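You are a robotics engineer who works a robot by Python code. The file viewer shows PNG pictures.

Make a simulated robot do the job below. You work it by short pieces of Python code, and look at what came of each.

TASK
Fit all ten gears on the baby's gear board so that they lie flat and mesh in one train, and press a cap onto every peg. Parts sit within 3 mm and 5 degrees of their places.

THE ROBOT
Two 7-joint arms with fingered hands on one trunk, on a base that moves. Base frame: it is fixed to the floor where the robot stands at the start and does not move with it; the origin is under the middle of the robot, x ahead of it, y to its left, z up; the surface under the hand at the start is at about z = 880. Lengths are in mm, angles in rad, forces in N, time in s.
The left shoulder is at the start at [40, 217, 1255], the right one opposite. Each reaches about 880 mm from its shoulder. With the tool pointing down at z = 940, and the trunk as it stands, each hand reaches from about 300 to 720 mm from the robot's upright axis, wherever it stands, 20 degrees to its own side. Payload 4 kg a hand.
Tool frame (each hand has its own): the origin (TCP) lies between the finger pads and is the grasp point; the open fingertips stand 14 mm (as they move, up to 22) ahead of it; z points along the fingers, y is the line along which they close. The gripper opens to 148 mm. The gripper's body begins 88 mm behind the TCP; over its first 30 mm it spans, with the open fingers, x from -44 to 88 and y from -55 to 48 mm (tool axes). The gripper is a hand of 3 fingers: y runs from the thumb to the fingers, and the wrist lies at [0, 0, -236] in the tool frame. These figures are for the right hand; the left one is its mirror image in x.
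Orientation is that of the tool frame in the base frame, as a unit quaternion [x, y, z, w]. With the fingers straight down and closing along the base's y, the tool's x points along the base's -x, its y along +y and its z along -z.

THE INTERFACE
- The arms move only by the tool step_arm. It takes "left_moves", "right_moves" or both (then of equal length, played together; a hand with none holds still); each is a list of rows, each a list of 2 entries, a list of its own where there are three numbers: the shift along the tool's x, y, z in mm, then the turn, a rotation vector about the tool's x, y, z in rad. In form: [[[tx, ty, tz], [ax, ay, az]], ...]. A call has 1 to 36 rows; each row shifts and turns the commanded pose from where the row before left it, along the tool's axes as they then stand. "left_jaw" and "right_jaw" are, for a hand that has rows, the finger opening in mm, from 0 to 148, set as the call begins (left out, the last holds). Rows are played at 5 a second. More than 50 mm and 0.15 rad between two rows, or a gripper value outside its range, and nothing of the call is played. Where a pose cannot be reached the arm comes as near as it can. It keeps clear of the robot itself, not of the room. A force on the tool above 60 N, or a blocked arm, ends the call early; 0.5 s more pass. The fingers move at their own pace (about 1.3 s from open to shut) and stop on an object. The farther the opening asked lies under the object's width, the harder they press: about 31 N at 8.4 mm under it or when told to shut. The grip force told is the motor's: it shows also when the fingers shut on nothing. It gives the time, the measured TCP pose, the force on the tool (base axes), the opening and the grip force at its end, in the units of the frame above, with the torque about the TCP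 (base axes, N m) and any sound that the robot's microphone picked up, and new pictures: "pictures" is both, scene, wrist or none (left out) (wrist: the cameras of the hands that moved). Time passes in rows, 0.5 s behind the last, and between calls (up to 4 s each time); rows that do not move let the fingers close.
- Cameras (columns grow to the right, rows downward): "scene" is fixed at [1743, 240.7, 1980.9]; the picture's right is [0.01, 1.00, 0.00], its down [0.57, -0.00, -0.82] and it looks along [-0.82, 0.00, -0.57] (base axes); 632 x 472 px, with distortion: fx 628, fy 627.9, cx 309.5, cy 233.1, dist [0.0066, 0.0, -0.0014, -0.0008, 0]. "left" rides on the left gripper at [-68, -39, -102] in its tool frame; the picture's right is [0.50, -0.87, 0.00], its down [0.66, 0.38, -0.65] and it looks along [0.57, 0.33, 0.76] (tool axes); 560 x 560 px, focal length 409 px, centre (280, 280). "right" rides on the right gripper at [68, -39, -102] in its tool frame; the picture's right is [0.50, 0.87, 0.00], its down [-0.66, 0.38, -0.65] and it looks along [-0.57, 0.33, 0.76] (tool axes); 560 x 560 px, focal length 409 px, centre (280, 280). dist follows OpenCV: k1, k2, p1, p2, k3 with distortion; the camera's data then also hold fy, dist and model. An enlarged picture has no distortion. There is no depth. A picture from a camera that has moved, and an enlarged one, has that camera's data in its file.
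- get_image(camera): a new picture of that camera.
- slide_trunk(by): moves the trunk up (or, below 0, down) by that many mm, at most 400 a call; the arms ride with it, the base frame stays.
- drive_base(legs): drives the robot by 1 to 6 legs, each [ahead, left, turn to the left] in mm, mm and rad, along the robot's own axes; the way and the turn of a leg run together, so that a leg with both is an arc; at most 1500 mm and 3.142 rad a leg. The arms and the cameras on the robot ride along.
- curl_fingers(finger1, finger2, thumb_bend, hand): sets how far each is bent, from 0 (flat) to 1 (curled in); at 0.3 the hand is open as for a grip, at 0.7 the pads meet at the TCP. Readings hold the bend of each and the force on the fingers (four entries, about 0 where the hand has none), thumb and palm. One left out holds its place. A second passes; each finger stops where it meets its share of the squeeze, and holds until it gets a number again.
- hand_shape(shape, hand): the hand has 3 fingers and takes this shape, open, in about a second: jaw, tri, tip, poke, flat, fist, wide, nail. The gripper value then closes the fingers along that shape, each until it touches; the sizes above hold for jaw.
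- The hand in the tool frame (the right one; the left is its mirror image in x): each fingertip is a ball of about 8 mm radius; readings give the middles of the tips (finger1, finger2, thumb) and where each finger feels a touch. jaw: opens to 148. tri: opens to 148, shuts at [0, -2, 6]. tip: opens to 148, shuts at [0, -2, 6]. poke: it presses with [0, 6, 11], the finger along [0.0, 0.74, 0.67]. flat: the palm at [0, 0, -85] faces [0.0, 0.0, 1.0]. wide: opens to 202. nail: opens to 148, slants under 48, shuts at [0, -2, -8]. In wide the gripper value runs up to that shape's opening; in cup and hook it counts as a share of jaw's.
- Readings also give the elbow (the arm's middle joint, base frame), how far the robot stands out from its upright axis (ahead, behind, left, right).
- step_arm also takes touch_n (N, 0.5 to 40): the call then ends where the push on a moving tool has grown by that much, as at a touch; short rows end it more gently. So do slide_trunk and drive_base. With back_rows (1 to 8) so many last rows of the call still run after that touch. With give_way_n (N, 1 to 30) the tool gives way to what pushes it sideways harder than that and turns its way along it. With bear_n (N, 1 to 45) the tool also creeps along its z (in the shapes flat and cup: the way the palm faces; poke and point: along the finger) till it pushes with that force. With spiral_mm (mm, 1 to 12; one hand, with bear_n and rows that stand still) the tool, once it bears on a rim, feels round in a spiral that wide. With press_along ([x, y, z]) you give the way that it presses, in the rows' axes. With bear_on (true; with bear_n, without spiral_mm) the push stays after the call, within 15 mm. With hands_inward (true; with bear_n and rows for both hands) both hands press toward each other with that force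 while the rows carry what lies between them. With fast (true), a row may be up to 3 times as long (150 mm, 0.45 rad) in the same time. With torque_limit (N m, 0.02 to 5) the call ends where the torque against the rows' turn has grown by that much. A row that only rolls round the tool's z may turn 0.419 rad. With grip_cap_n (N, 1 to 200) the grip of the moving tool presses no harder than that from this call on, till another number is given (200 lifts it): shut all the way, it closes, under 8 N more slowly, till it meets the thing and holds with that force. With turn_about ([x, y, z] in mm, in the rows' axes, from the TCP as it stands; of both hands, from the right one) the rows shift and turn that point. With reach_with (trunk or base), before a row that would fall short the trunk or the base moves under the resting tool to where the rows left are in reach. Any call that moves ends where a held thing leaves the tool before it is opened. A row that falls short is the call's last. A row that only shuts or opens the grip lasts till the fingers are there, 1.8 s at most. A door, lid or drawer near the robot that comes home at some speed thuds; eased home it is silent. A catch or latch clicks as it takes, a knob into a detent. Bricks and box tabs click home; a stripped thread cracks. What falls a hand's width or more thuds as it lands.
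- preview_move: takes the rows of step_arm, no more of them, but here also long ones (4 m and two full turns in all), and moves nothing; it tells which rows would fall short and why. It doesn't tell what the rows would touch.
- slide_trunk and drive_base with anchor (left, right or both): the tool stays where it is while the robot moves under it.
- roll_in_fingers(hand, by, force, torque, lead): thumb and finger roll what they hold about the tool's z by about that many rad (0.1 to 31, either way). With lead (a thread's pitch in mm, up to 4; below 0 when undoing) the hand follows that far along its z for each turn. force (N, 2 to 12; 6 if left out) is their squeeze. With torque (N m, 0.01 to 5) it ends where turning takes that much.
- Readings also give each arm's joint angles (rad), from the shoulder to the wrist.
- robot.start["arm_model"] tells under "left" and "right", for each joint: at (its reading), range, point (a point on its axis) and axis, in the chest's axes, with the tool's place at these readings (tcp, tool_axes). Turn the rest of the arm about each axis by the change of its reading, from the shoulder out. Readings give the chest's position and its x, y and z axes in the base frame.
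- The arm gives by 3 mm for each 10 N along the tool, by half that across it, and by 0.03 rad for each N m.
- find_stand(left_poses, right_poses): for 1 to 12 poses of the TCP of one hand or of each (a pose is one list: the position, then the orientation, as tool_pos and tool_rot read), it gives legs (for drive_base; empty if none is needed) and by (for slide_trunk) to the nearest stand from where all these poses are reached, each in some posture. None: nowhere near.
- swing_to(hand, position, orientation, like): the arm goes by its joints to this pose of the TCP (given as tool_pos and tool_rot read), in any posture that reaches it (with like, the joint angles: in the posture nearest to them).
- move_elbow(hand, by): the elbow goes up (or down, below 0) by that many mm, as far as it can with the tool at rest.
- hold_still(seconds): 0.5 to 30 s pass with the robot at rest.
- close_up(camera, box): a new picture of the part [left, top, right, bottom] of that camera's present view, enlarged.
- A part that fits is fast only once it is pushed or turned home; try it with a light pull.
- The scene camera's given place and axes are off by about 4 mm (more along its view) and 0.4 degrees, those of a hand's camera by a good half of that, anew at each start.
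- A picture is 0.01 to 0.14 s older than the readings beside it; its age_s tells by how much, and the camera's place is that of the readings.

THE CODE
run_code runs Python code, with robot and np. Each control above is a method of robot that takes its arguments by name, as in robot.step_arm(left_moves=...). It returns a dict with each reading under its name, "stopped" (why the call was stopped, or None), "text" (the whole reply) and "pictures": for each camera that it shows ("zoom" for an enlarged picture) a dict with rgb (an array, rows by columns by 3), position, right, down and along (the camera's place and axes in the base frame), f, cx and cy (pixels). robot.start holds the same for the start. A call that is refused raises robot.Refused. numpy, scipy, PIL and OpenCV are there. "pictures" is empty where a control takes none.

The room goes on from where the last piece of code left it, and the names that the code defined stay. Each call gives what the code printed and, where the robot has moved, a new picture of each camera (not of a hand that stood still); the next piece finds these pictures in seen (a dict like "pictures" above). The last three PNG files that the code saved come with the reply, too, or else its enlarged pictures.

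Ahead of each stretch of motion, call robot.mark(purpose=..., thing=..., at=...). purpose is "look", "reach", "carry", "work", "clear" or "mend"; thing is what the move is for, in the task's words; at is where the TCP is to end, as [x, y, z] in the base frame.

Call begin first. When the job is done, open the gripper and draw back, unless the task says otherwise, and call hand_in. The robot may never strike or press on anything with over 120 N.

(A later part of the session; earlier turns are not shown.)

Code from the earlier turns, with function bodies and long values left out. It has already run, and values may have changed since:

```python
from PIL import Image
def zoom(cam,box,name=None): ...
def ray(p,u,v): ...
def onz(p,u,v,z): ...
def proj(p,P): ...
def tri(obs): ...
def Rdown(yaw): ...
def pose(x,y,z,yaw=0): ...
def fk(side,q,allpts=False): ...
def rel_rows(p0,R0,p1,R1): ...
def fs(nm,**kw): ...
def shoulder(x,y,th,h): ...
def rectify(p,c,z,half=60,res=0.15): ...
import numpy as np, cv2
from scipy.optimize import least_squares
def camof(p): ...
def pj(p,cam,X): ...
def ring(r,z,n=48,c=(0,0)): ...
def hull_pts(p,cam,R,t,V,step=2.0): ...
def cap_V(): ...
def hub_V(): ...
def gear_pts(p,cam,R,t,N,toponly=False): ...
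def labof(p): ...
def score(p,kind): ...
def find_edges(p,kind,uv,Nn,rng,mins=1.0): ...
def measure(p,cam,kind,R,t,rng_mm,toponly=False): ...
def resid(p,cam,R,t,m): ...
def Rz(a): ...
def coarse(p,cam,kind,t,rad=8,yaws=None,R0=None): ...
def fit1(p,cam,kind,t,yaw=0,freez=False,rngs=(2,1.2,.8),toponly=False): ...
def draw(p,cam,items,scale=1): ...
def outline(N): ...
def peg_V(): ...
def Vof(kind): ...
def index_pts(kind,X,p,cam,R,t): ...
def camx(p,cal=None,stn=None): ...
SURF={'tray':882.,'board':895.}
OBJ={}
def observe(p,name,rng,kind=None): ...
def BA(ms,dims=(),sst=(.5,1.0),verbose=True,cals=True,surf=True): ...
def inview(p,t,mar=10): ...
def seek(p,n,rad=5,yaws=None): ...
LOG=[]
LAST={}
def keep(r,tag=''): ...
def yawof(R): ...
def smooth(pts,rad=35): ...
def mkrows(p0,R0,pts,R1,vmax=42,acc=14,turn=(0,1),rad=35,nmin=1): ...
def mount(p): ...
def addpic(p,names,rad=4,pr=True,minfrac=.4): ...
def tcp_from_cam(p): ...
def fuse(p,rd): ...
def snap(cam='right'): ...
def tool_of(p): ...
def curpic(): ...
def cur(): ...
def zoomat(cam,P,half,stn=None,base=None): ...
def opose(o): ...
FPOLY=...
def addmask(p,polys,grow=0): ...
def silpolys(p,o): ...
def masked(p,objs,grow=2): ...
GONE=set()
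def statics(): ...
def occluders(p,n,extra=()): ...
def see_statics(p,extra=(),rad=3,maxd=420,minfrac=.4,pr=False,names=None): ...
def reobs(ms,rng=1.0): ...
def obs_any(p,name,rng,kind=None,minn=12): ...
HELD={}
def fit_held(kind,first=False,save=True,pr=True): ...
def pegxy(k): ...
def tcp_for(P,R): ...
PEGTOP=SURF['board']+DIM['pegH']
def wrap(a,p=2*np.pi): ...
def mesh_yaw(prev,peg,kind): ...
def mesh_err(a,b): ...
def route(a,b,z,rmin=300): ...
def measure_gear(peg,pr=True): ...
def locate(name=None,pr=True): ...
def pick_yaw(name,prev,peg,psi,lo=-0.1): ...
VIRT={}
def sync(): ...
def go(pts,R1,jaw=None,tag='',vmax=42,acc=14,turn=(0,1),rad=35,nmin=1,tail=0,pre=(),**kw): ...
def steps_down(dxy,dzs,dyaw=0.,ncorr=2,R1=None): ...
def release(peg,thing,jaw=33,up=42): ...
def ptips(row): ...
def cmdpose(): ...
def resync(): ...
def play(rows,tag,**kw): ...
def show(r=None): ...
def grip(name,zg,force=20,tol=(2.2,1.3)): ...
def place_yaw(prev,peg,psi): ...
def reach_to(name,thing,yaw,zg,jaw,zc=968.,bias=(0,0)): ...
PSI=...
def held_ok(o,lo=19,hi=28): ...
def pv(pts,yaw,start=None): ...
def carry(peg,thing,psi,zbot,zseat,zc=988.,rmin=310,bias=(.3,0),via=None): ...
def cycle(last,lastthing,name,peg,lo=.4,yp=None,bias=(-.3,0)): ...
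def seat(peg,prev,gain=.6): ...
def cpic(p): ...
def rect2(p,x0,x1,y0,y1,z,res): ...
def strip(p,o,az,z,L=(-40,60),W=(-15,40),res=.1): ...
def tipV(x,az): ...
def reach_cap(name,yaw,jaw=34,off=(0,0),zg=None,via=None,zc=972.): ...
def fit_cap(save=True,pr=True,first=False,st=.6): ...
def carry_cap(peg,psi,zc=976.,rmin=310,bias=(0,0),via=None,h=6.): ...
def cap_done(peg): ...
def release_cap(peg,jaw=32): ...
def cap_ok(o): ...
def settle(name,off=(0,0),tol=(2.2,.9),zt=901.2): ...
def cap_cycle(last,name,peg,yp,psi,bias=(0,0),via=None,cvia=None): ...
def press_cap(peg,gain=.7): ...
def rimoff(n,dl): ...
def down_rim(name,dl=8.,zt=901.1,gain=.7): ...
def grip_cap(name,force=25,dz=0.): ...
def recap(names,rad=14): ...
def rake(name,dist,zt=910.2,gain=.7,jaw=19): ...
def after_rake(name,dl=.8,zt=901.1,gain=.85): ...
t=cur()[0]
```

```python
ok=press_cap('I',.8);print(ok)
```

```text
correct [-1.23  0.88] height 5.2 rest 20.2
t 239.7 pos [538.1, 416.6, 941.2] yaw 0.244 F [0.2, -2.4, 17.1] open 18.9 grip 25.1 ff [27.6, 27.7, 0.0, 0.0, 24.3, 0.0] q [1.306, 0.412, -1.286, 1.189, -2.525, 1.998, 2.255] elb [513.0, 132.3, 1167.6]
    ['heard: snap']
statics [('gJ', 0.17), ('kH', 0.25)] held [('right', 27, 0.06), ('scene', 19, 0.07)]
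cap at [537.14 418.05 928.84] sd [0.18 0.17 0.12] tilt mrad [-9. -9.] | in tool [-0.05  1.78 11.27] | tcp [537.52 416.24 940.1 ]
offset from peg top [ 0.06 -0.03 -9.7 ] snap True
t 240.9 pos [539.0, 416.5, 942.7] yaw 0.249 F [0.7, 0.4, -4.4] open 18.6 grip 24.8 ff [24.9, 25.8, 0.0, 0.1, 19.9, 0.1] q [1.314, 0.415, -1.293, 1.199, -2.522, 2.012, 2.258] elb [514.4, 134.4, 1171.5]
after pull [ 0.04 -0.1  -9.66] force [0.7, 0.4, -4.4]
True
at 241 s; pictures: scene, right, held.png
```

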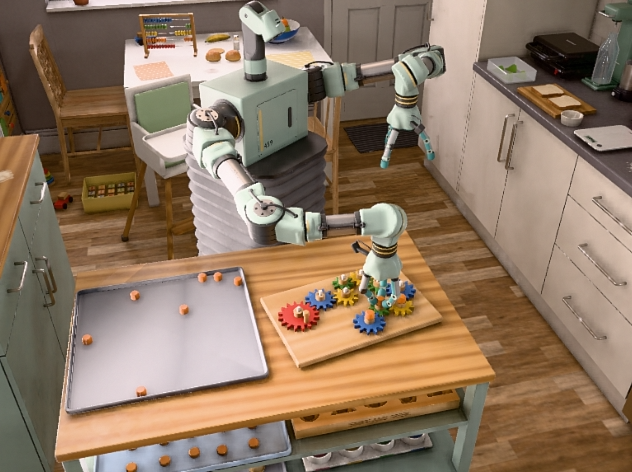

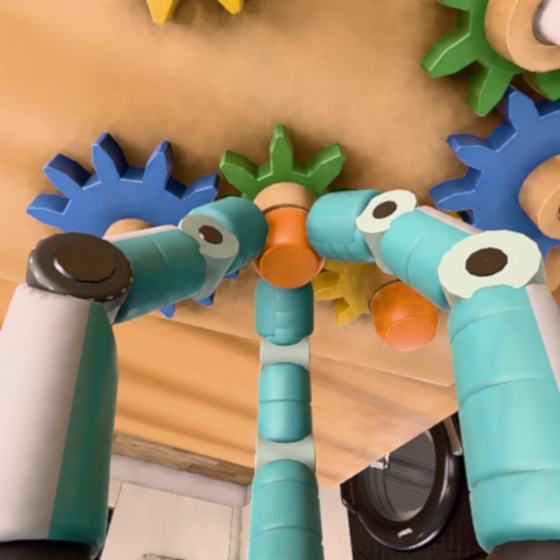

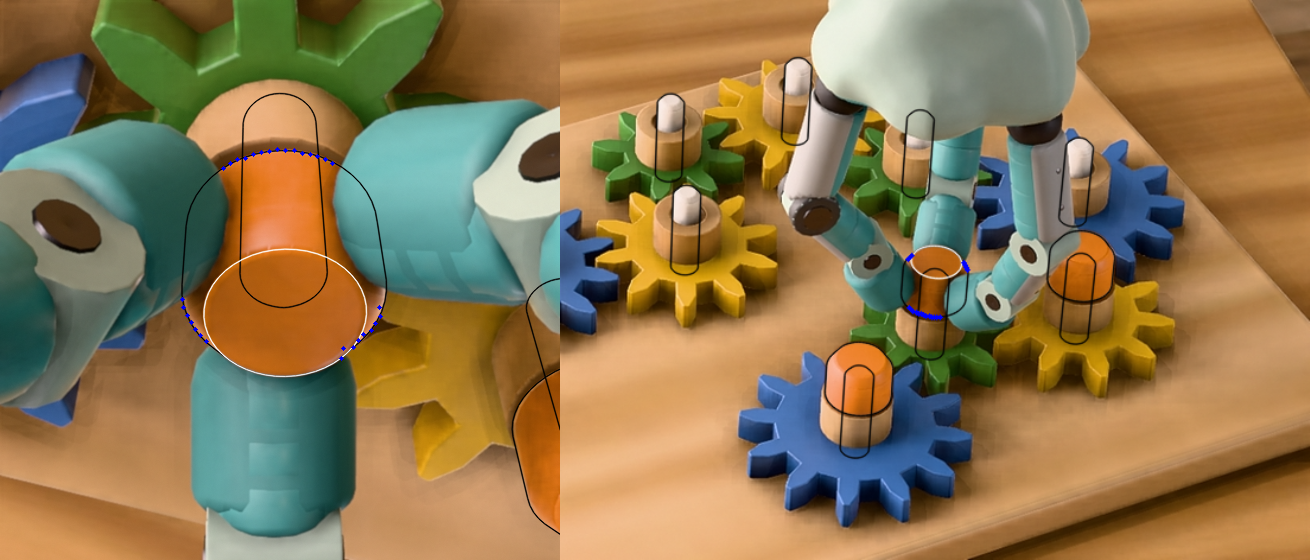

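```python
release_cap('I')
recap(['c0','c1','c2','c3','c4','c7','c9'],3)
r=reach_cap('c9',np.radians(43.6),jaw=18,zg=920.)
```

```text
t 244.4 pos [537.1, 416.3, 971.7] yaw 0.249 F [-0.1, 0.5, -0.5] open 30.5 grip 0.1 ff [0.0, 0.0, 0.0, 0.0, 0.0, 0.0] q [1.368, 0.421, -1.302, 1.215, -2.505, 2.061, 2.246] elb [516.9, 132.7, 1190.2]
c0 moved [0. 0.] now [387.6 -57.9] rms 0.16 82 82
c1 moved [0.  0.1] now [384.3 -15.1] rms 0.18 79 82
c2 moved [-0.1  0.1] now [404.1  42.3] rms 0.11 81 81
c3 moved [-0.1 -0. ] now [ 461.8 -227.1] rms 0.19 83 85
c4 moved [0. 0.] now [519.4 -87.4] rms 0.12 84 84
c7 moved [-0.  0.] now [ 628.5 -306.4] rms 0.12 88 89
c9 moved [-0.  -0.2] now [ 793.8 -138.5] rms 0.13 69 89
t 249.2 pos [794.1, -138.3, 921.3] yaw 0.763 F [-0.1, 0.4, -0.5] open 18.9 grip 0.1 ff [0.0, 0.1, 0.0, 0.0, 0.0, 0.1] q [1.087, 1.405, -1.299, 0.932, -1.99, 1.623, 0.695] elb [528.0, -213.2, 1217.2]
seen [('c9', 0.14)] tcp [ 794.88 -138.16  919.42] stn [ 1.06  0.24 -0.91 -0.11 -0.58 -0.34]
   part - tcp [-1.11 -0.34]
   actual-cmd [ 1.11  0.34 -0.58]
at 249 s; pictures: scene, right, 575_zoom.png, 576_zoom.png, 577_zoom.png
```

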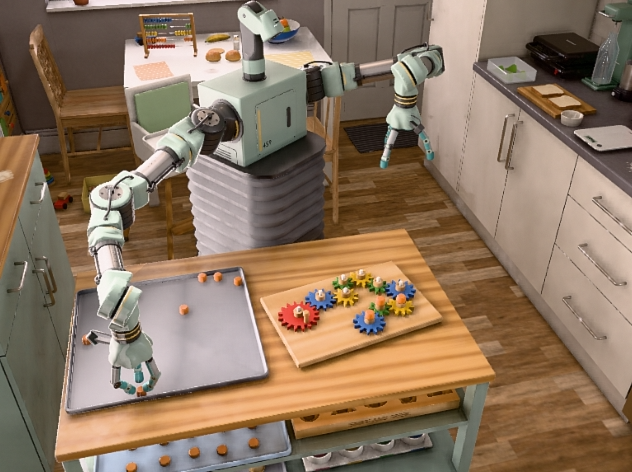

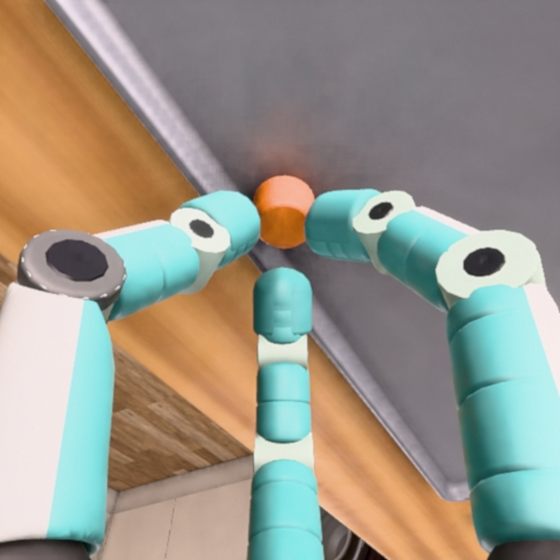

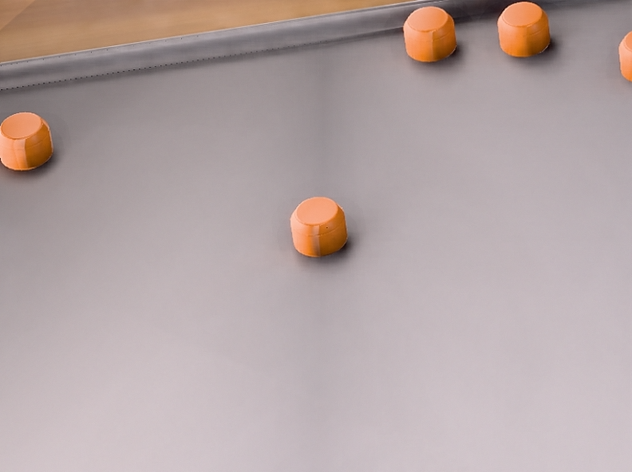

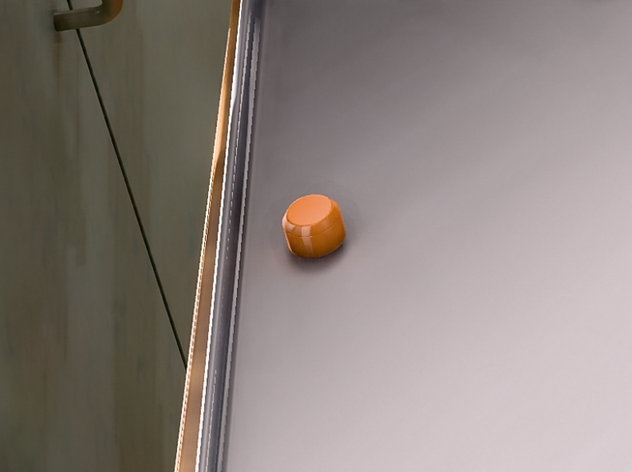

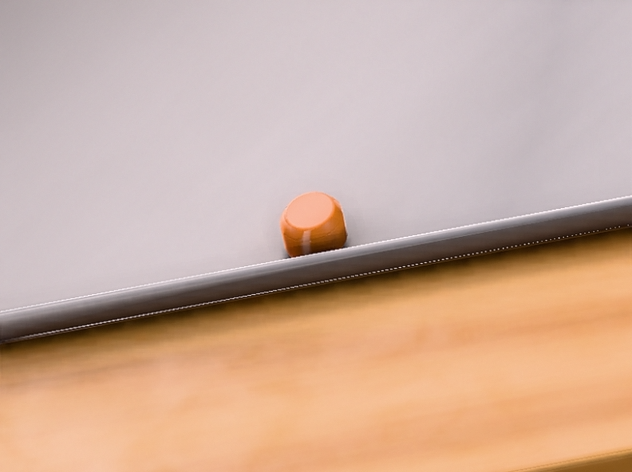

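```python
robot.mark(purpose='work',thing='cap',at=[*map(float,pegxy('c9')+rimoff('c9',12)),909.])
f,f2=rake('c9',12.,zt=909.3,gain=.5,jaw=18)
```

```text
t 251.7 pos [781.7, -140.8, 910.6] yaw 0.763 F [0.5, 0.2, 0.1] open 19.1 grip 0.1 ff [0.1, 0.2, 0.1, 0.1, 0.2, 0.0] q [1.026, 1.445, -1.299, 1.023, -1.937, 1.555, 0.77] elb [523.4, -223.9, 1218.6]
tcp [ 781.31 -141.35  910.09] cap (scene) [ 784.54 -139.98  887.  ] 46 (hand) [ 784.81 -140.43  887.  ] 32 slid 9.156825774835598
at 252 s; pictures: scene, right, a.png
```

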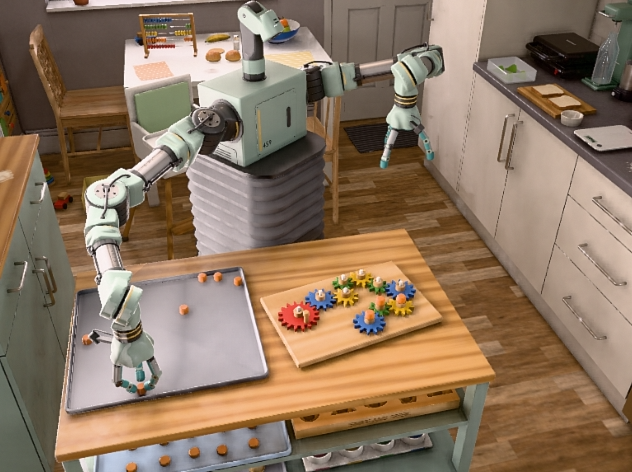

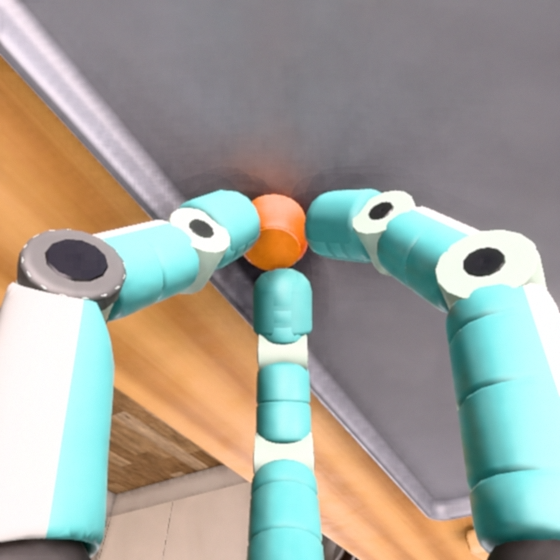

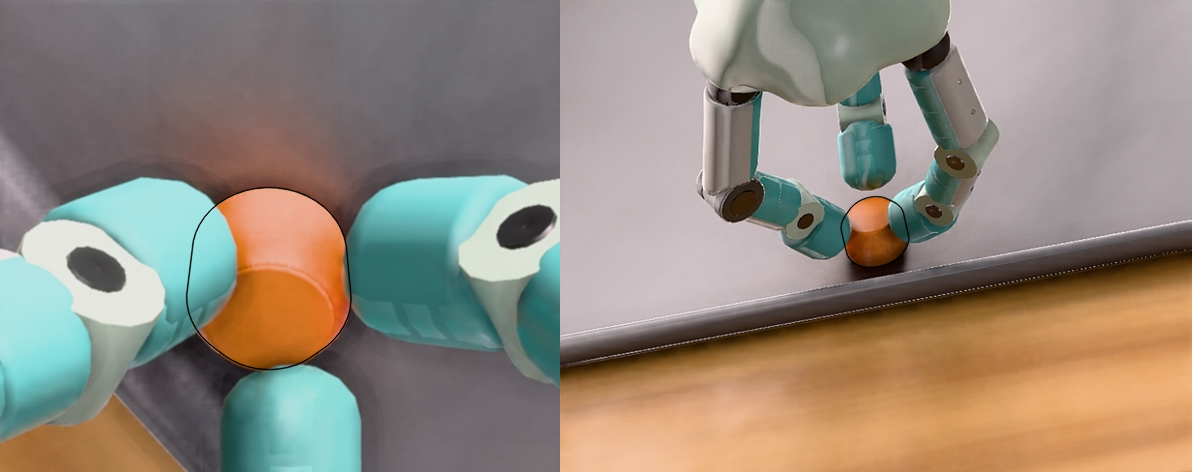

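```python
def take_after_rake(name,f,f2):
    xy=(f['t'][:2]+f2['t'][:2])/2;OBJ[name].update(x=xy[0],y=xy[1])
    robot.mark(purpose='reach',thing='cap',at=[float(xy[0]),float(xy[1]),901.])
    r=after_rake(name,dl=.6,gain=.75);t=cur()[0]
    if np.linalg.norm(pegxy(name)-t[:2])<2.2 and t[2]<902.2:
        o=grip_cap(name);return cap_ok(o)
    print('NOT CENTRED');return False
if take_after_rake('c9',f,f2):
    o=carry_cap('G',np.radians(42),bias=(.4,0),h=7.)
```

```text
t 253.1 pos [783.7, -139.6, 901.0] yaw 0.762 F [1.1, 0.2, -0.3] open 31.4 grip 0.0 ff [0.1, 0.0, 0.0, 0.0, 0.1, 0.0] q [1.012, 1.426, -1.3, 0.991, -1.923, 1.536, 0.761] elb [525.1, -221.8, 1211.8]
seen [('c9', 0.11)] tcp [ 784.7  -139.94  900.65] stn [ 1.05  0.08 -0.05  0.02 -0.52 -0.35]
   part - tcp [-0.03 -0.26]
t 254.2 pos [783.6, -139.3, 900.5] yaw 0.763 F [0.1, 0.5, 0.6] open 19.4 grip 25.0 ff [21.5, 21.4, 0.0, 0.0, 22.0, 0.0] q [1.011, 1.426, -1.3, 0.991, -1.923, 1.534, 0.763] elb [525.1, -221.8, 1211.8]
   tips [[14.4, 7.7, 5.5], [-14.2, 9.2, 4.8], [0.1, -15.8, 3.7]] [[9.3, 5.0, 4.7], [-10.5, 6.7, 5.2], [-0.1, -11.2, 5.0]]
   before [ 0.2  -0.22 12.45]
statics [] held [('right', 30, 0.06), ('scene', 29, 0.05)]
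cap at [ 783.36 -139.04  887.5 ] sd [0.5  0.27 0.54] tilt mrad [2. 3.] | in tool [-0.35  0.4  11.95] | tcp [ 783.42 -139.58  899.45]
t 259.9 pos [463.6, 478.7, 957.8] yaw 0.735 F [-0.5, 0.3, 0.1] open 19.5 grip 24.5 ff [20.7, 23.1, 0.0, 0.1, 24.2, 0.0] q [1.384, 0.22, -1.363, 1.112, -2.471, 2.0, 1.901] elb [474.7, 197.0, 1187.5]
statics [('gI', 0.15), ('gH', 0.18), ('gG', 0.12)] held [('right', 24, 0.04), ('scene', 23, 0.04)]
cap at [463.72 479.9  945.08] sd [0.18 0.18 0.13] tilt mrad [-1. -2.] | in tool [-1.55  0.75 12.86] | tcp [463.1  478.32 957.94]
offset from peg top [0.16 1.27 6.54] actual-cmd [-0.87  0.22  0.45]
at 260 s; pictures: scene, right, held.png
```

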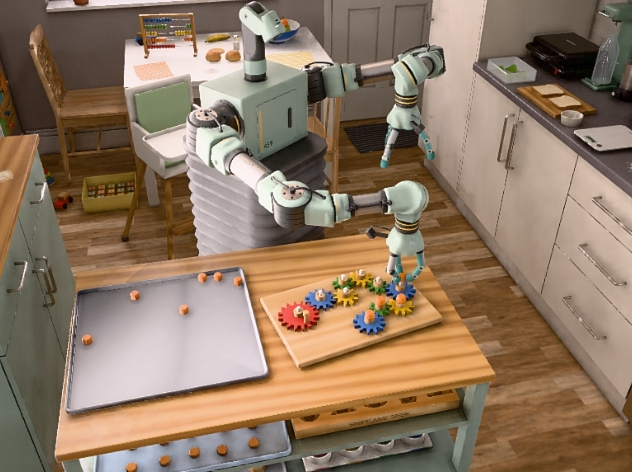

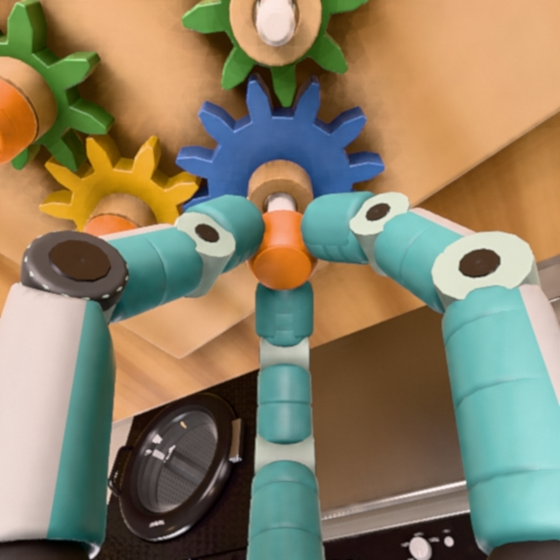

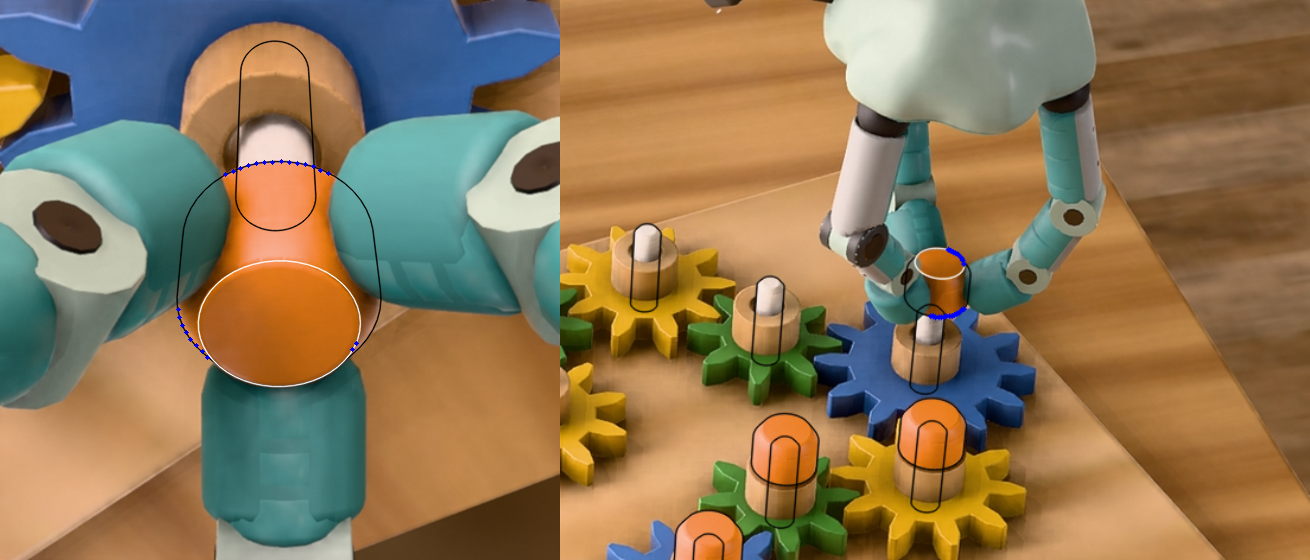

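```python
ok=press_cap('G',.6);print(ok)
if ok:
    o=cap_cycle('G','c4','F',np.radians(15),np.radians(14))
```

```text
correct [-0.09 -0.76] height 6.5 rest 18.4
t 263.2 pos [463.1, 477.9, 939.7] yaw 0.732 F [-0.5, -3.5, 16.6] open 20.9 grip 25.3 ff [23.1, 26.3, 0.0, 0.0, 28.6, 0.0] q [1.356, 0.215, -1.388, 1.086, -2.447, 1.932, 1.922] elb [472.5, 195.4, 1180.4]
    ['heard: snap']
statics [('gG', 0.22), ('gF', 0.08)] held [('right', 27, 0.05), ('scene', 21, 0.05)]
cap at [463.33 478.64 928.78] sd [0.17 0.18 0.12] tilt mrad [-3. -3.] | in tool [-1.    0.44 11.08] | tcp [462.88 477.6  939.85]
offset from peg top [-0.24  0.01 -9.76] snap True
t 264.8 pos [464.4, 478.2, 942.5] yaw 0.737 F [-1.8, 4.4, -7.7] open 19.9 grip 25.6 ff [18.5, 25.2, 0.1, 0.0, 22.0, 0.0] q [1.365, 0.227, -1.393, 1.114, -2.442, 1.946, 1.929] elb [475.0, 193.3, 1181.9]
after pull [-0.2  -0.05 -9.66] force [-1.8, 4.4, -7.7]
True
t 268.3 pos [465.0, 478.9, 971.9] yaw 0.735 F [0.4, -0.4, 0.2] open 32.7 grip 0.0 ff [0.1, 0.0, 0.0, 0.0, 0.0, 0.0] q [1.419, 0.227, -1.398, 1.119, -2.423, 1.991, 1.916] elb [483.1, 197.0, 1202.2]
t 273.0 pos [519.8, -88.7, 902.2] yaw 0.263 F [0.4, 0.3, 0.1] open 34.8 grip 0.1 ff [0.0, 0.0, 0.1, 0.1, 0.0, 0.0] q [0.824, 1.822, -1.449, 2.264, -2.166, 1.164, 2.384] elb [451.3, -308.3, 1297.8]
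seen [('c4', 0.15)] tcp [520.51 -87.68 901.16] stn [ 0.64  0.81 -0.48  0.3  -0.22  0.03]
   part - tcp [-1.08  0.31]
   actual-cmd [ 1.08 -0.31 -0.44]
t 274.4 pos [519.8, -88.4, 902.2] yaw 0.263 F [0.1, -0.2, -0.7] open 18.3 grip 17.5 ff [15.3, 14.4, 0.0, 0.0, 15.8, 0.0] q [0.824, 1.822, -1.449, 2.264, -2.166, 1.166, 2.386] elb [451.3, -308.3, 1297.8]
   tips [[14.8, 9.7, 5.3], [-13.8, 8.4, 5.3], [-0.2, -15.7, 6.7]] [[11.2, 7.0, 5.0], [-9.2, 5.7, 5.6], [0.6, -9.1, 4.9]]
   before [ 0.95  0.53 12.96]
statics [] held [('right', 34, 0.07), ('scene', 19, 0.04)]
cap at [519.   -86.11 887.59] sd [0.57 0.23 0.49] tilt mrad [-1.  1.] | in tool [ 1.08  1.88 13.45] | tcp [520.54 -87.71 901.03]
t 278.5 pos [447.1, 418.5, 960.0] yaw 0.249 F [0.0, 1.0, 0.2] open 18.7 grip 17.4 ff [17.6, 15.7, 0.0, 0.0, 17.7, 0.0] q [1.286, 0.374, -1.272, 1.475, -2.601, 2.143, 2.482] elb [506.1, 144.8, 1166.0]
statics [('gF', 0.21), ('gE', 0.12), ('gC', 0.12), ('kH', 0.17), ('kI', 0.27), ('kG', 0.14)] held [('right', 30, 0.03), ('scene', 18, 0.02)]
cap at [444.99 421.2  946.35] sd [0.17 0.16 0.12] tilt mrad [-1. -5.] | in tool [ 0.62  2.28 13.43] | tcp [446.16 419.12 959.78]
offset from peg top [-1.6  -0.04  7.8 ] actual-cmd [-1.93 -0.55  0.78]
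at 278 s; pictures: scene, right, held.png
```

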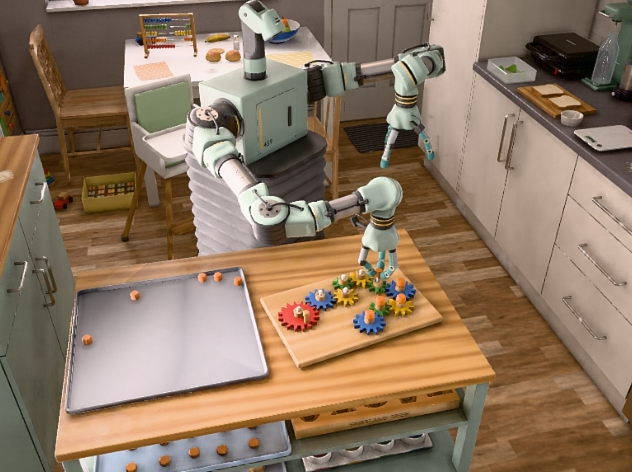

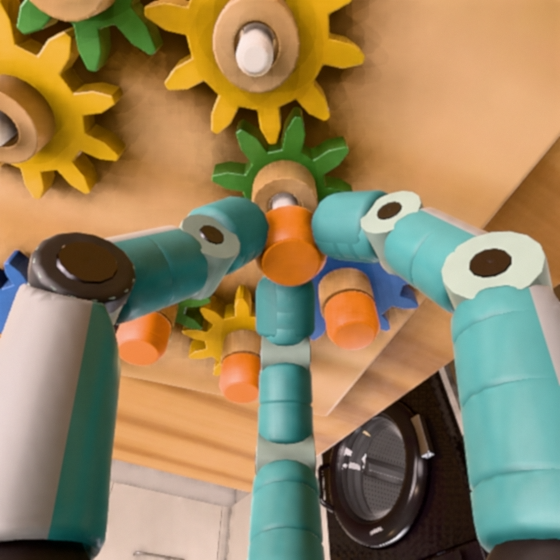

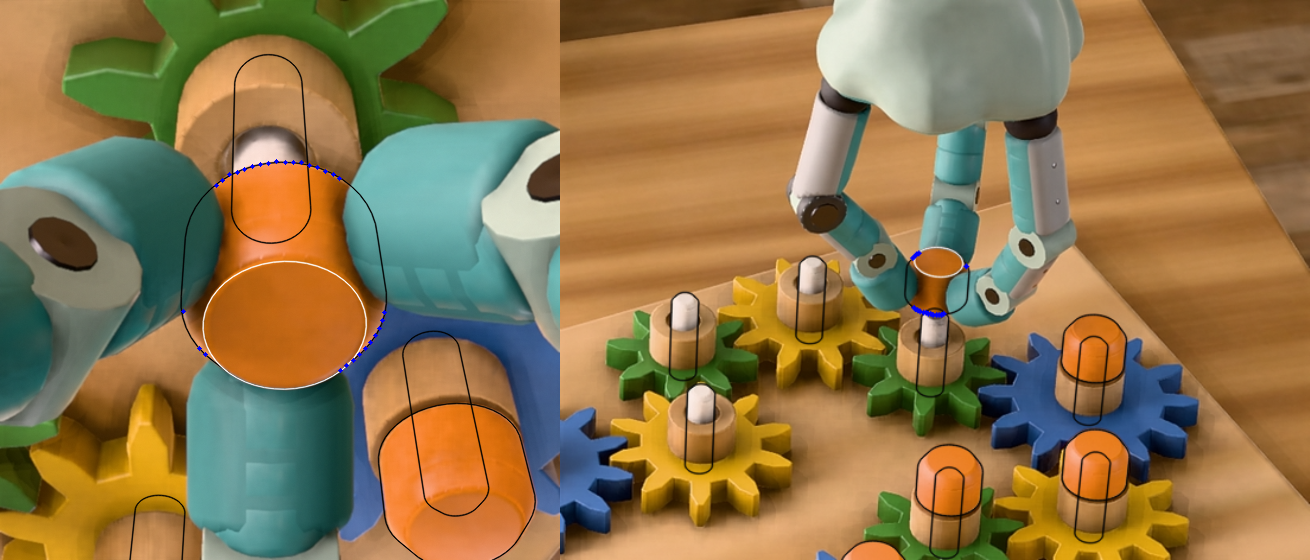

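```python
def press_cap(peg,gain=.7):
    o=OBJ[HELD['name']];d=(pegxy(peg)-opose(o)[1][:2])*gain;h=o['z']-PEGTOP
    robot.mark(purpose='work',thing='cap',at=[float(VIRT['p'][0]+d[0]),float(VIRT['p'][1]+d[1]),941.])
    zend=PEGTOP-9.85+HELD['t'][2]-10.7;first=[max(.3,(h-1.5)/2)]*2+[1.5,1.5];rest=VIRT['p'][2]-zend-sum(first);n=int(np.ceil(rest/2.2))
    print('correct',d,'height',round(h,1),'rest',round(rest,1))
    r=play(steps_down(d,first+[rest/n]*n,ncorr=2),'press cap '+peg,touch_n=24)
    snapd='snap' in r['text']
    o=fit_cap();dep=opose(o)[1]-[*pegxy(peg),PEGTOP];print('offset from peg top',dep,'snap',snapd)
    if not snapd: return False
    up=cur()[0][2]+1.3+3.6-VIRT['p'][2]
    r=play(steps_down([0,0],[-(up-4)/2]*2+[-2.5,-1.5,0]),'pull cap '+peg)
    o=fit_cap(pr=False);dep=opose(o)[1]-[*pegxy(peg),PEGTOP];print('after pull',dep,'force',LAST['right_contact_force'])
    if dep[2]<-9.1 and LAST['right_contact_force'][2]<-1.5: cap_done(peg);return True
    return False
ok=press_cap('F',.6);print(ok)
if ok:
    o=cap_cycle('F','c7','E',np.radians(68),np.radians(64))
```

```text
correct [0.96 0.02] height 7.8 rest 18.3
t 281.5 pos [448.7, 420.8, 940.4] yaw 0.245 F [1.1, -4.7, 14.7] open 19.5 grip 25.0 ff [26.2, 21.3, 0.1, 0.1, 29.1, 0.0] q [1.25, 0.368, -1.271, 1.45, -2.613, 2.1, 2.482] elb [498.6, 144.4, 1150.0]
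    ['heard: snap']
statics [('gF', 0.2), ('gE', 0.08), ('kH', 0.15), ('kI', 0.3), ('kG', 0.22)] held [('right', 31, 0.07), ('scene', 18, 0.02)]
cap at [446.48 421.28 928.77] sd [0.17 0.16 0.11] tilt mrad [-1. -4.] | in tool [ 0.74  1.89 11.76] | tcp [447.64 419.56 940.51]
offset from peg top [-0.11  0.05 -9.78] snap True
t 282.6 pos [447.7, 419.3, 943.3] yaw 0.247 F [-0.9, -2.3, -8.8] open 19.6 grip 24.7 ff [23.9, 18.8, 0.1, 0.1, 24.0, 0.1] q [1.258, 0.372, -1.274, 1.461, -2.609, 2.112, 2.484] elb [500.0, 142.2, 1153.5]
after pull [-0.13  0.03 -9.61] force [-0.9, -2.3, -8.8]
True
t 286.1 pos [448.1, 420.8, 972.0] yaw 0.247 F [0.2, 0.3, 0.3] open 30.4 grip 0.2 ff [0.1, 0.1, 0.1, 0.1, 0.0, 0.0] q [1.314, 0.374, -1.276, 1.475, -2.587, 2.157, 2.477] elb [508.5, 145.9, 1175.2]
    ['heard: pop']
t 292.0 pos [629.3, -306.4, 902.3] yaw 1.188 F [-0.2, 0.0, 0.4] open 33.6 grip 0.0 ff [0.1, 0.0, 0.0, 0.0, 0.1, 0.0] q [1.063, 1.965, -1.777, 1.522, -1.583, 1.07, 0.396] elb [401.7, -346.7, 1301.8]
seen [('c7', 0.13)] tcp [ 629.18 -306.81  901.07] stn [ 0.15 -0.02 -0.9  -0.32 -0.1  -0.05]
   part - tcp [-0.7   0.41]
   actual-cmd [ 0.7  -0.41 -0.53]
t 293.4 pos [629.4, -306.3, 902.3] yaw 1.188 F [0.6, 0.9, 0.3] open 18.7 grip 17.8 ff [20.2, 20.8, 0.0, 0.0, 20.3, 0.0] q [1.063, 1.965, -1.777, 1.522, -1.583, 1.07, 0.398] elb [401.7, -346.7, 1301.8]
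   tips [[13.9, 8.0, 5.4], [-16.1, 8.5, 4.7], [-0.1, -14.3, 5.0]] [[8.9, 7.2, 4.5], [-11.3, 5.5, 5.2], [-0.4, -8.7, 4.7]]
   before [-0.13  0.81 12.87]
statics [] held [('right', 29, 0.09), ('scene', 31, 0.04)]
cap at [ 627.9  -304.79  888.7 ] sd [0.54 0.32 0.5 ] tilt mrad [-0. -4.] | in tool [-0.53  1.98 12.68] | tcp [ 629.51 -306.01  901.38]
t 299.0 pos [415.2, 375.3, 960.1] yaw 1.122 F [0.8, -0.1, 0.7] open 18.7 grip 17.1 ff [16.9, 17.8, 0.0, 0.0, 14.0, 0.1] q [1.288, 0.466, -1.323, 1.737, -2.545, 2.131, 1.798] elb [522.7, 115.5, 1162.6]
statics [('gE', 0.17), ('gD', 0.1), ('gC', 0.13), ('kG', 0.16), ('kF', 0.62)] held [('right', 32, 0.04), ('scene', 28, 0.08)]
cap at [413.94 377.34 945.84] sd [0.16 0.14 0.12] tilt mrad [-2. -6.] | in tool [-0.94  2.01 13.49] | tcp [415.31 375.56 959.32]
offset from peg top [-0.67 -0.46  7.29] actual-cmd [-0.84 -0.9   1.1 ]
at 299 s; pictures: scene, right, held.png
```

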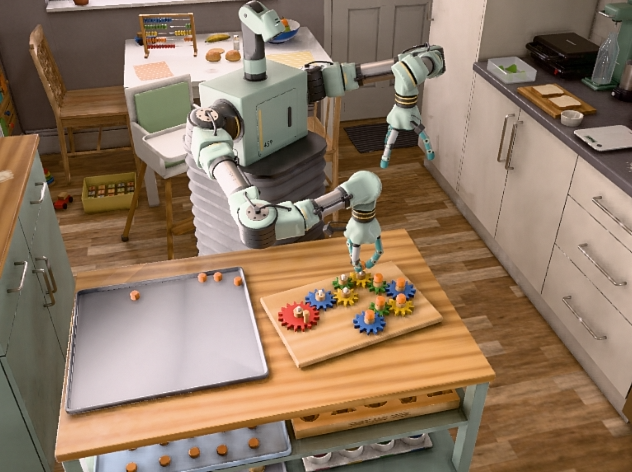

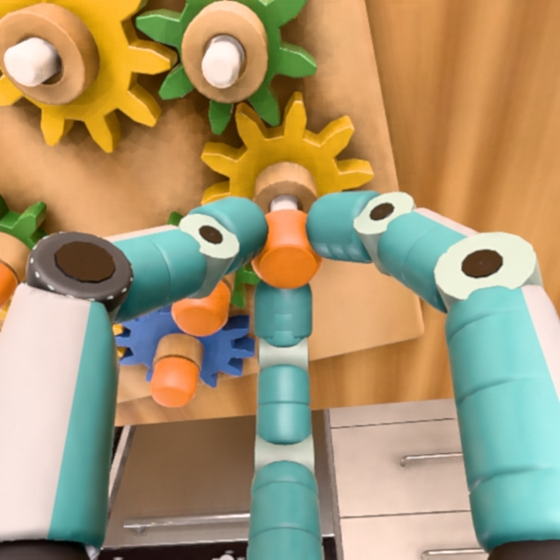

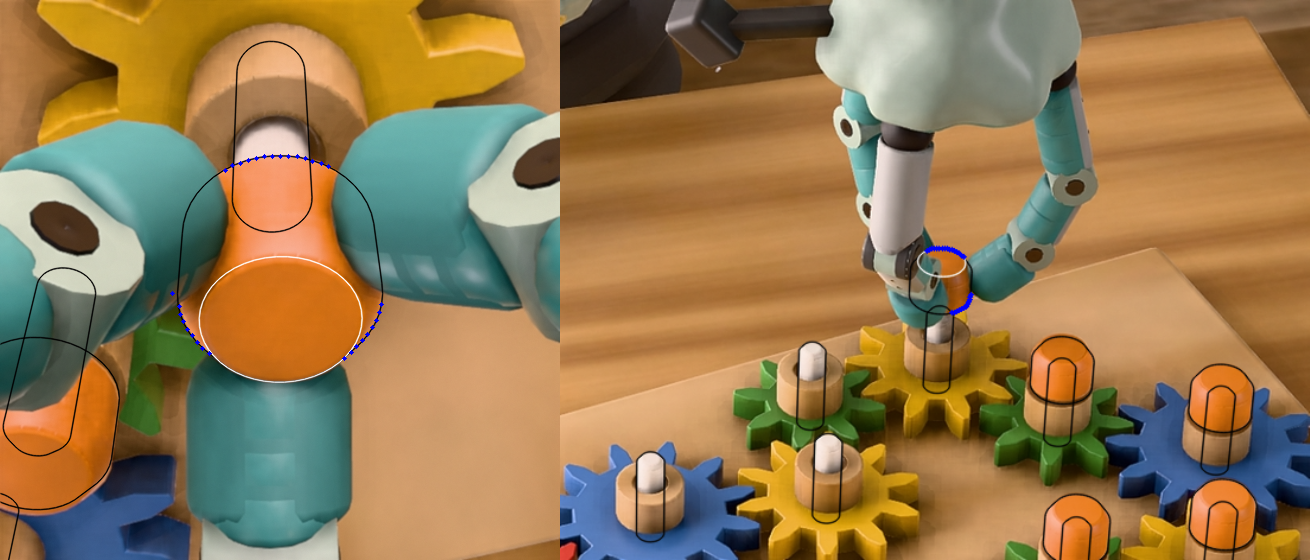

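```python
print([(t,l) for t,r in LOG for l in r['text'].split('\n') if 'heard' in l])
def press_cap(peg,gain=.7,purpose='work'):
    o=OBJ[HELD['name']];d=(pegxy(peg)-opose(o)[1][:2])*gain;h=o['z']-PEGTOP
    robot.mark(purpose=purpose,thing='cap',at=[float(VIRT['p'][0]+d[0]),float(VIRT['p'][1]+d[1]),941.])
    zend=PEGTOP-9.85+HELD['t'][2]-11.;first=[max(.3,(h-1.5)/2)]*2+[1.5,1.5];rest=VIRT['p'][2]-zend-sum(first);n=int(np.ceil(rest/2.2))
    print('correct',d,'height',round(h,1),'rest',round(rest,1))
    r=play(steps_down(d,first+[rest/n]*n,ncorr=2),'press cap '+peg,touch_n=24)
    snapd='snap' in r['text']
    o=fit_cap();dep=opose(o)[1]-[*pegxy(peg),PEGTOP];print('offset from peg top',dep,'snap',snapd)
    if not snapd: return False
    return pull_cap(peg)
def pull_cap(peg):
    F=LAST['right_contact_force'][2];up=F/1.62+3.0
    r=play(steps_down([0,0],[-(up-4.6)/2]*2+[-1.4,-1.,-.8,-.7,-.7]),'pull cap '+peg,touch_n=float(F+2.))
    o=fit_cap(pr=False);dep=opose(o)[1]-[*pegxy(peg),PEGTOP];print('up',round(up,1),'after pull',dep,'force',LAST['right_contact_force'])
    if dep[2]<-9.1 and 'pop' not in r['text'] and (r['stopped'] or LAST['right_contact_force'][2]<-1.5): cap_done(peg);return True
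    return False
GONE.add('kF')
ok=press_cap('E',.7);print(ok)
```

```text
[('press cap J', 'heard: snap'), ('press cap H', 'heard: snap'), ('press cap I', 'heard: snap'), ('press cap G', 'heard: snap'), ('press cap F', 'heard: snap'), ('release cap F', 'heard: pop')]
correct [0.47 0.32] height 7.3 rest 18.2
t 302.1 pos [417.2, 377.5, 940.7] yaw 1.123 F [-0.6, -1.7, 16.3] open 19.7 grip 25.1 ff [27.6, 27.1, 0.0, 0.0, 23.7, 0.0] q [1.272, 0.468, -1.37, 1.716, -2.517, 2.04, 1.834] elb [520.3, 113.7, 1158.2]
    ['heard: snap']
statics [('gG', 0.12), ('gE', 0.14), ('gD', 0.11), ('gC', 0.13), ('kG', 0.17)] held [('right', 32, 0.06), ('scene', 30, 0.13)]
cap at [414.65 377.69 928.96] sd [0.17 0.17 0.12] tilt mrad [ 0. -8.] | in tool [-0.71  1.97 11.53] | tcp [416.08 376.1  940.49]
offset from peg top [ 0.04 -0.11 -9.58] snap True
t 303.7 pos [417.0, 376.9, 942.6] yaw 1.124 F [-2.6, -0.3, -5.3] open 19.1 grip 25.0 ff [24.7, 25.5, 0.0, 0.1, 19.7, 0.0] q [1.281, 0.469, -1.374, 1.721, -2.512, 2.049, 1.836] elb [520.3, 116.7, 1161.8]
up 13.1 after pull [ 0.1  -0.27 -9.33] force [-2.6, -0.3, -5.3]
True
at 304 s; pictures: scene, right, held.png
```

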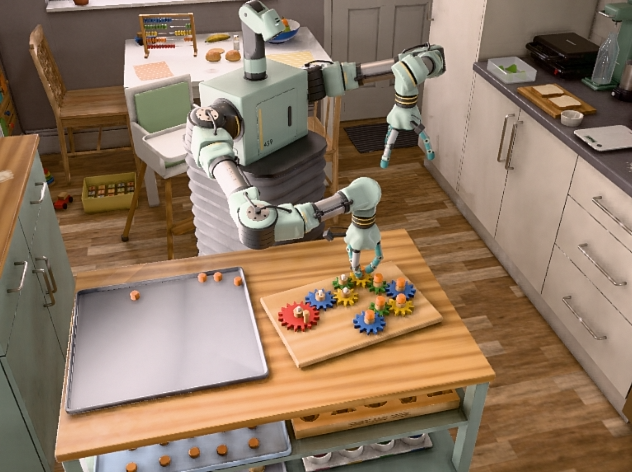

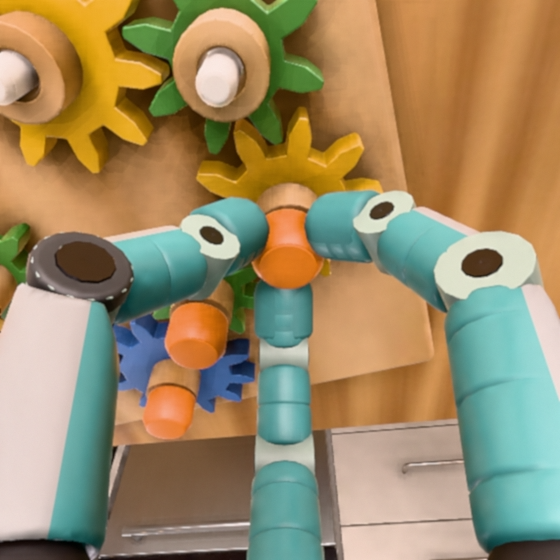

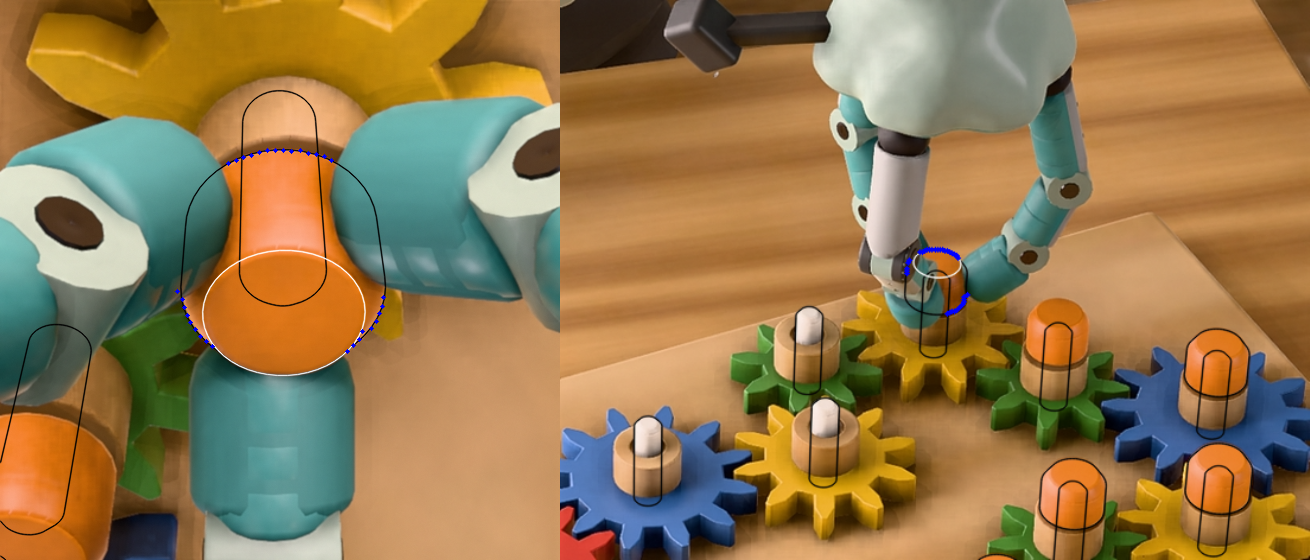

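```python
def release_cap(peg,jaw=32,top=972.):
    p0=VIRT['p'];up=top-p0[2];robot.mark(purpose='clear',thing='cap',at=[float(p0[0]),float(p0[1]),top])
    dz=-np.array([0,0,4,9,9,4.5])*up/26.5
    return play(steps_down([0,0],dz,R1=VIRT['R']),'release cap '+peg,right_jaw=jaw)
release_cap('E',top=967.)
def cap_height(pegs):
    sp=snap('scene');out={}
    for k in pegs:
        t=np.r_[pegxy(k),SURF['board']+25.9];zs=zoomat('scene',t,100,base=sp);cam=camx(zs);dz=0.
        for rng in (2.5,1.5,1.):
            m=measure(zs,cam,'cap',np.eye(3),t+[0,0,dz],rng)
            s=least_squares(lambda x:resid(zs,cam,np.eye(3),t+[0,x[1],x[0]],m),[dz,0],loss='soft_l1',f_scale=.15);dz=s.x[0]
        out[k]=(round(float(t[2]+dz-PEGTOP),2),round(float(s.x[1]),2),len(m['e']))
    print('cap depth on peg',out);return out
cap_height('JHIGFE')
T=np.r_[pegxy('F'),942.]
robot.mark(purpose='mend',thing='cap',at=[float(a) for a in T])
r=go([[T[0],T[1],967.],T],np.radians(18),jaw=32,tag='regrip F',turn=(0,.6),rad=14,acc=8,vmax=20)
locate();print(pegxy('F')-cur()[0][:2])
```

```text
t 307.0 pos [417.8, 375.9, 967.7] yaw 1.122 F [0.4, 0.7, 0.1] open 31.3 grip 0.0 ff [0.0, 0.0, 0.0, 0.0, 0.0, 0.0] q [1.33, 0.473, -1.367, 1.737, -2.485, 2.086, 1.829] elb [525.2, 115.8, 1176.7]
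cap depth on peg {'J': (-9.76, -0.08, 75), 'H': (-9.67, -0.06, 82), 'I': (-9.59, -0.14, 80), 'G': (-9.58, 0.12, 80), 'F': (-8.29, -0.48, 78), 'E': (-9.52, -0.31, 56)}
t 309.8 pos [445.6, 420.9, 942.8] yaw 0.313 F [-0.4, -0.4, -0.3] open 31.3 grip 0.1 ff [0.0, 0.0, 0.0, 0.0, 0.0, 0.0] q [1.295, 0.372, -1.335, 1.449, -2.532, 2.053, 2.463] elb [504.9, 148.7, 1165.1]
seen [('gH', 0.14), ('gE', 0.14), ('kH', 0.17), ('kI', 0.16), ('kG', 0.24), ('kE', 0.32)] tcp [445.46 421.28 942.62] stn [ 0.19 -0.07  0.25  0.77 -0.29 -0.19]
[ 1.14 -0.04]
at 310 s; pictures: scene, right, 670_zoom.png, 671_zoom.png, 672_zoom.png
```

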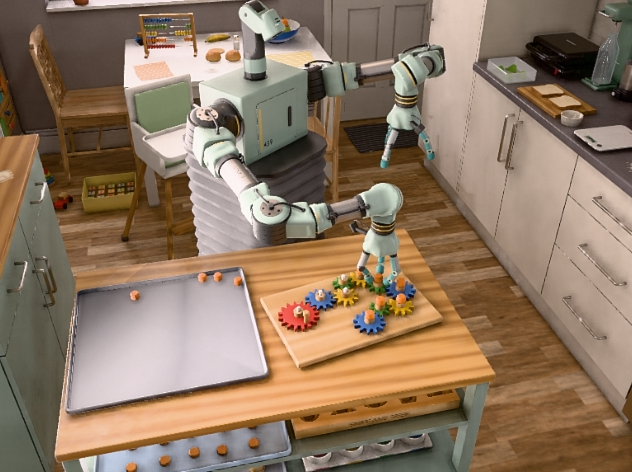

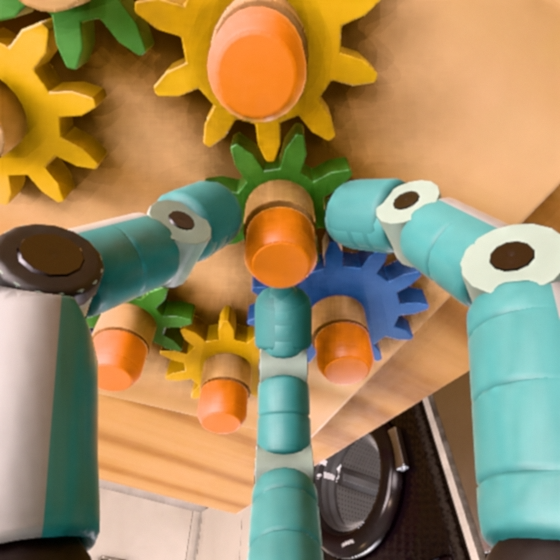

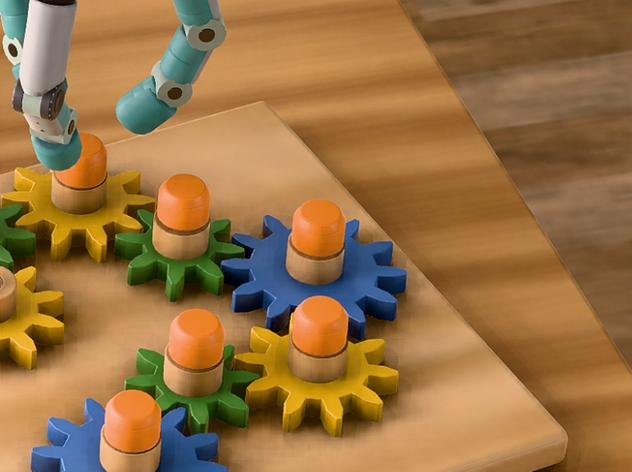

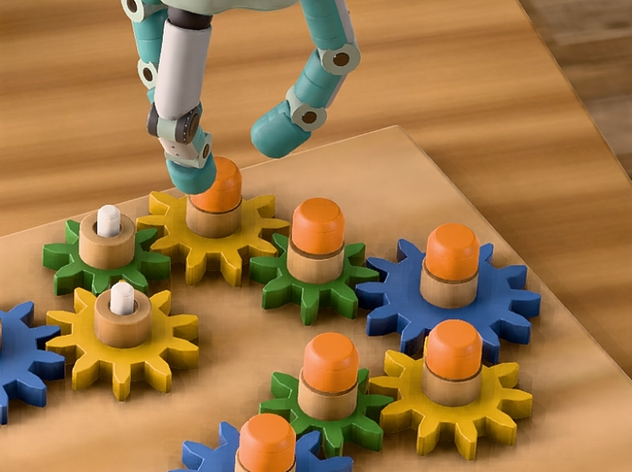

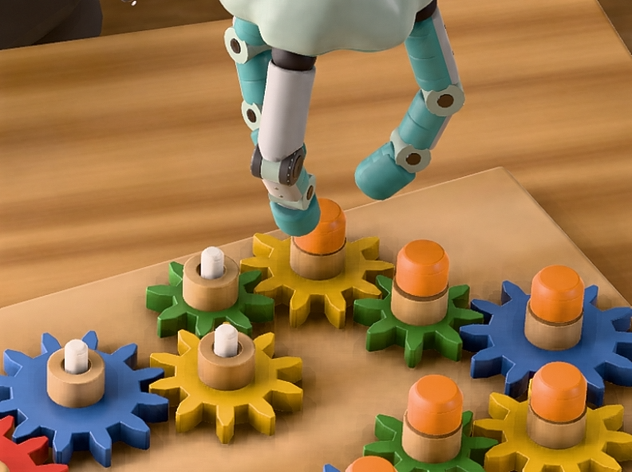

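```python
t,R=cur();rel=R.inv().apply(np.r_[pegxy('F'),PEGTOP-8.3+1.]-t)
r=play([[[0,0,0],[0,0,0]]]*2,'grip cap F',right_jaw=0,grip_cap_n=25)
HELD.clear();HELD.update(t=rel,yaw=0.,kind='cap');o=fit_cap(first=True,save=False)
if cap_ok(o):
    r=play(steps_down([0,0],[-2,-3.5,-4.5,-4]),'lift cap F')
    o=fit_cap(first=True);print('offset from peg top',opose(o)[1]-[*pegxy('F'),PEGTOP])
```

```text
t 311.1 pos [447.0, 421.2, 942.3] yaw 0.313 F [1.1, -1.7, 0.1] open 17.4 grip 21.2 ff [19.7, 20.3, 0.0, 0.0, 21.5, 0.1] q [1.293, 0.372, -1.335, 1.45, -2.532, 2.053, 2.463] elb [504.9, 148.7, 1165.1]
statics [('gF', 0.2), ('gE', 0.08), ('kH', 0.22), ('kI', 0.13), ('kG', 0.19), ('kE', 0.33)] held [('right', 29, 0.07), ('scene', 20, 0.06)]
cap at [446.54 421.8  930.67] sd [0.17 0.16 0.12] tilt mrad [ 0. -3.] | in tool [-1.28  1.02 11.47] | tcp [445.68 420.51 942.15]
GRIP LOOKS WRONG
at 311 s; pictures: scene, right, 680_zoom.png, 681_zoom.png
```

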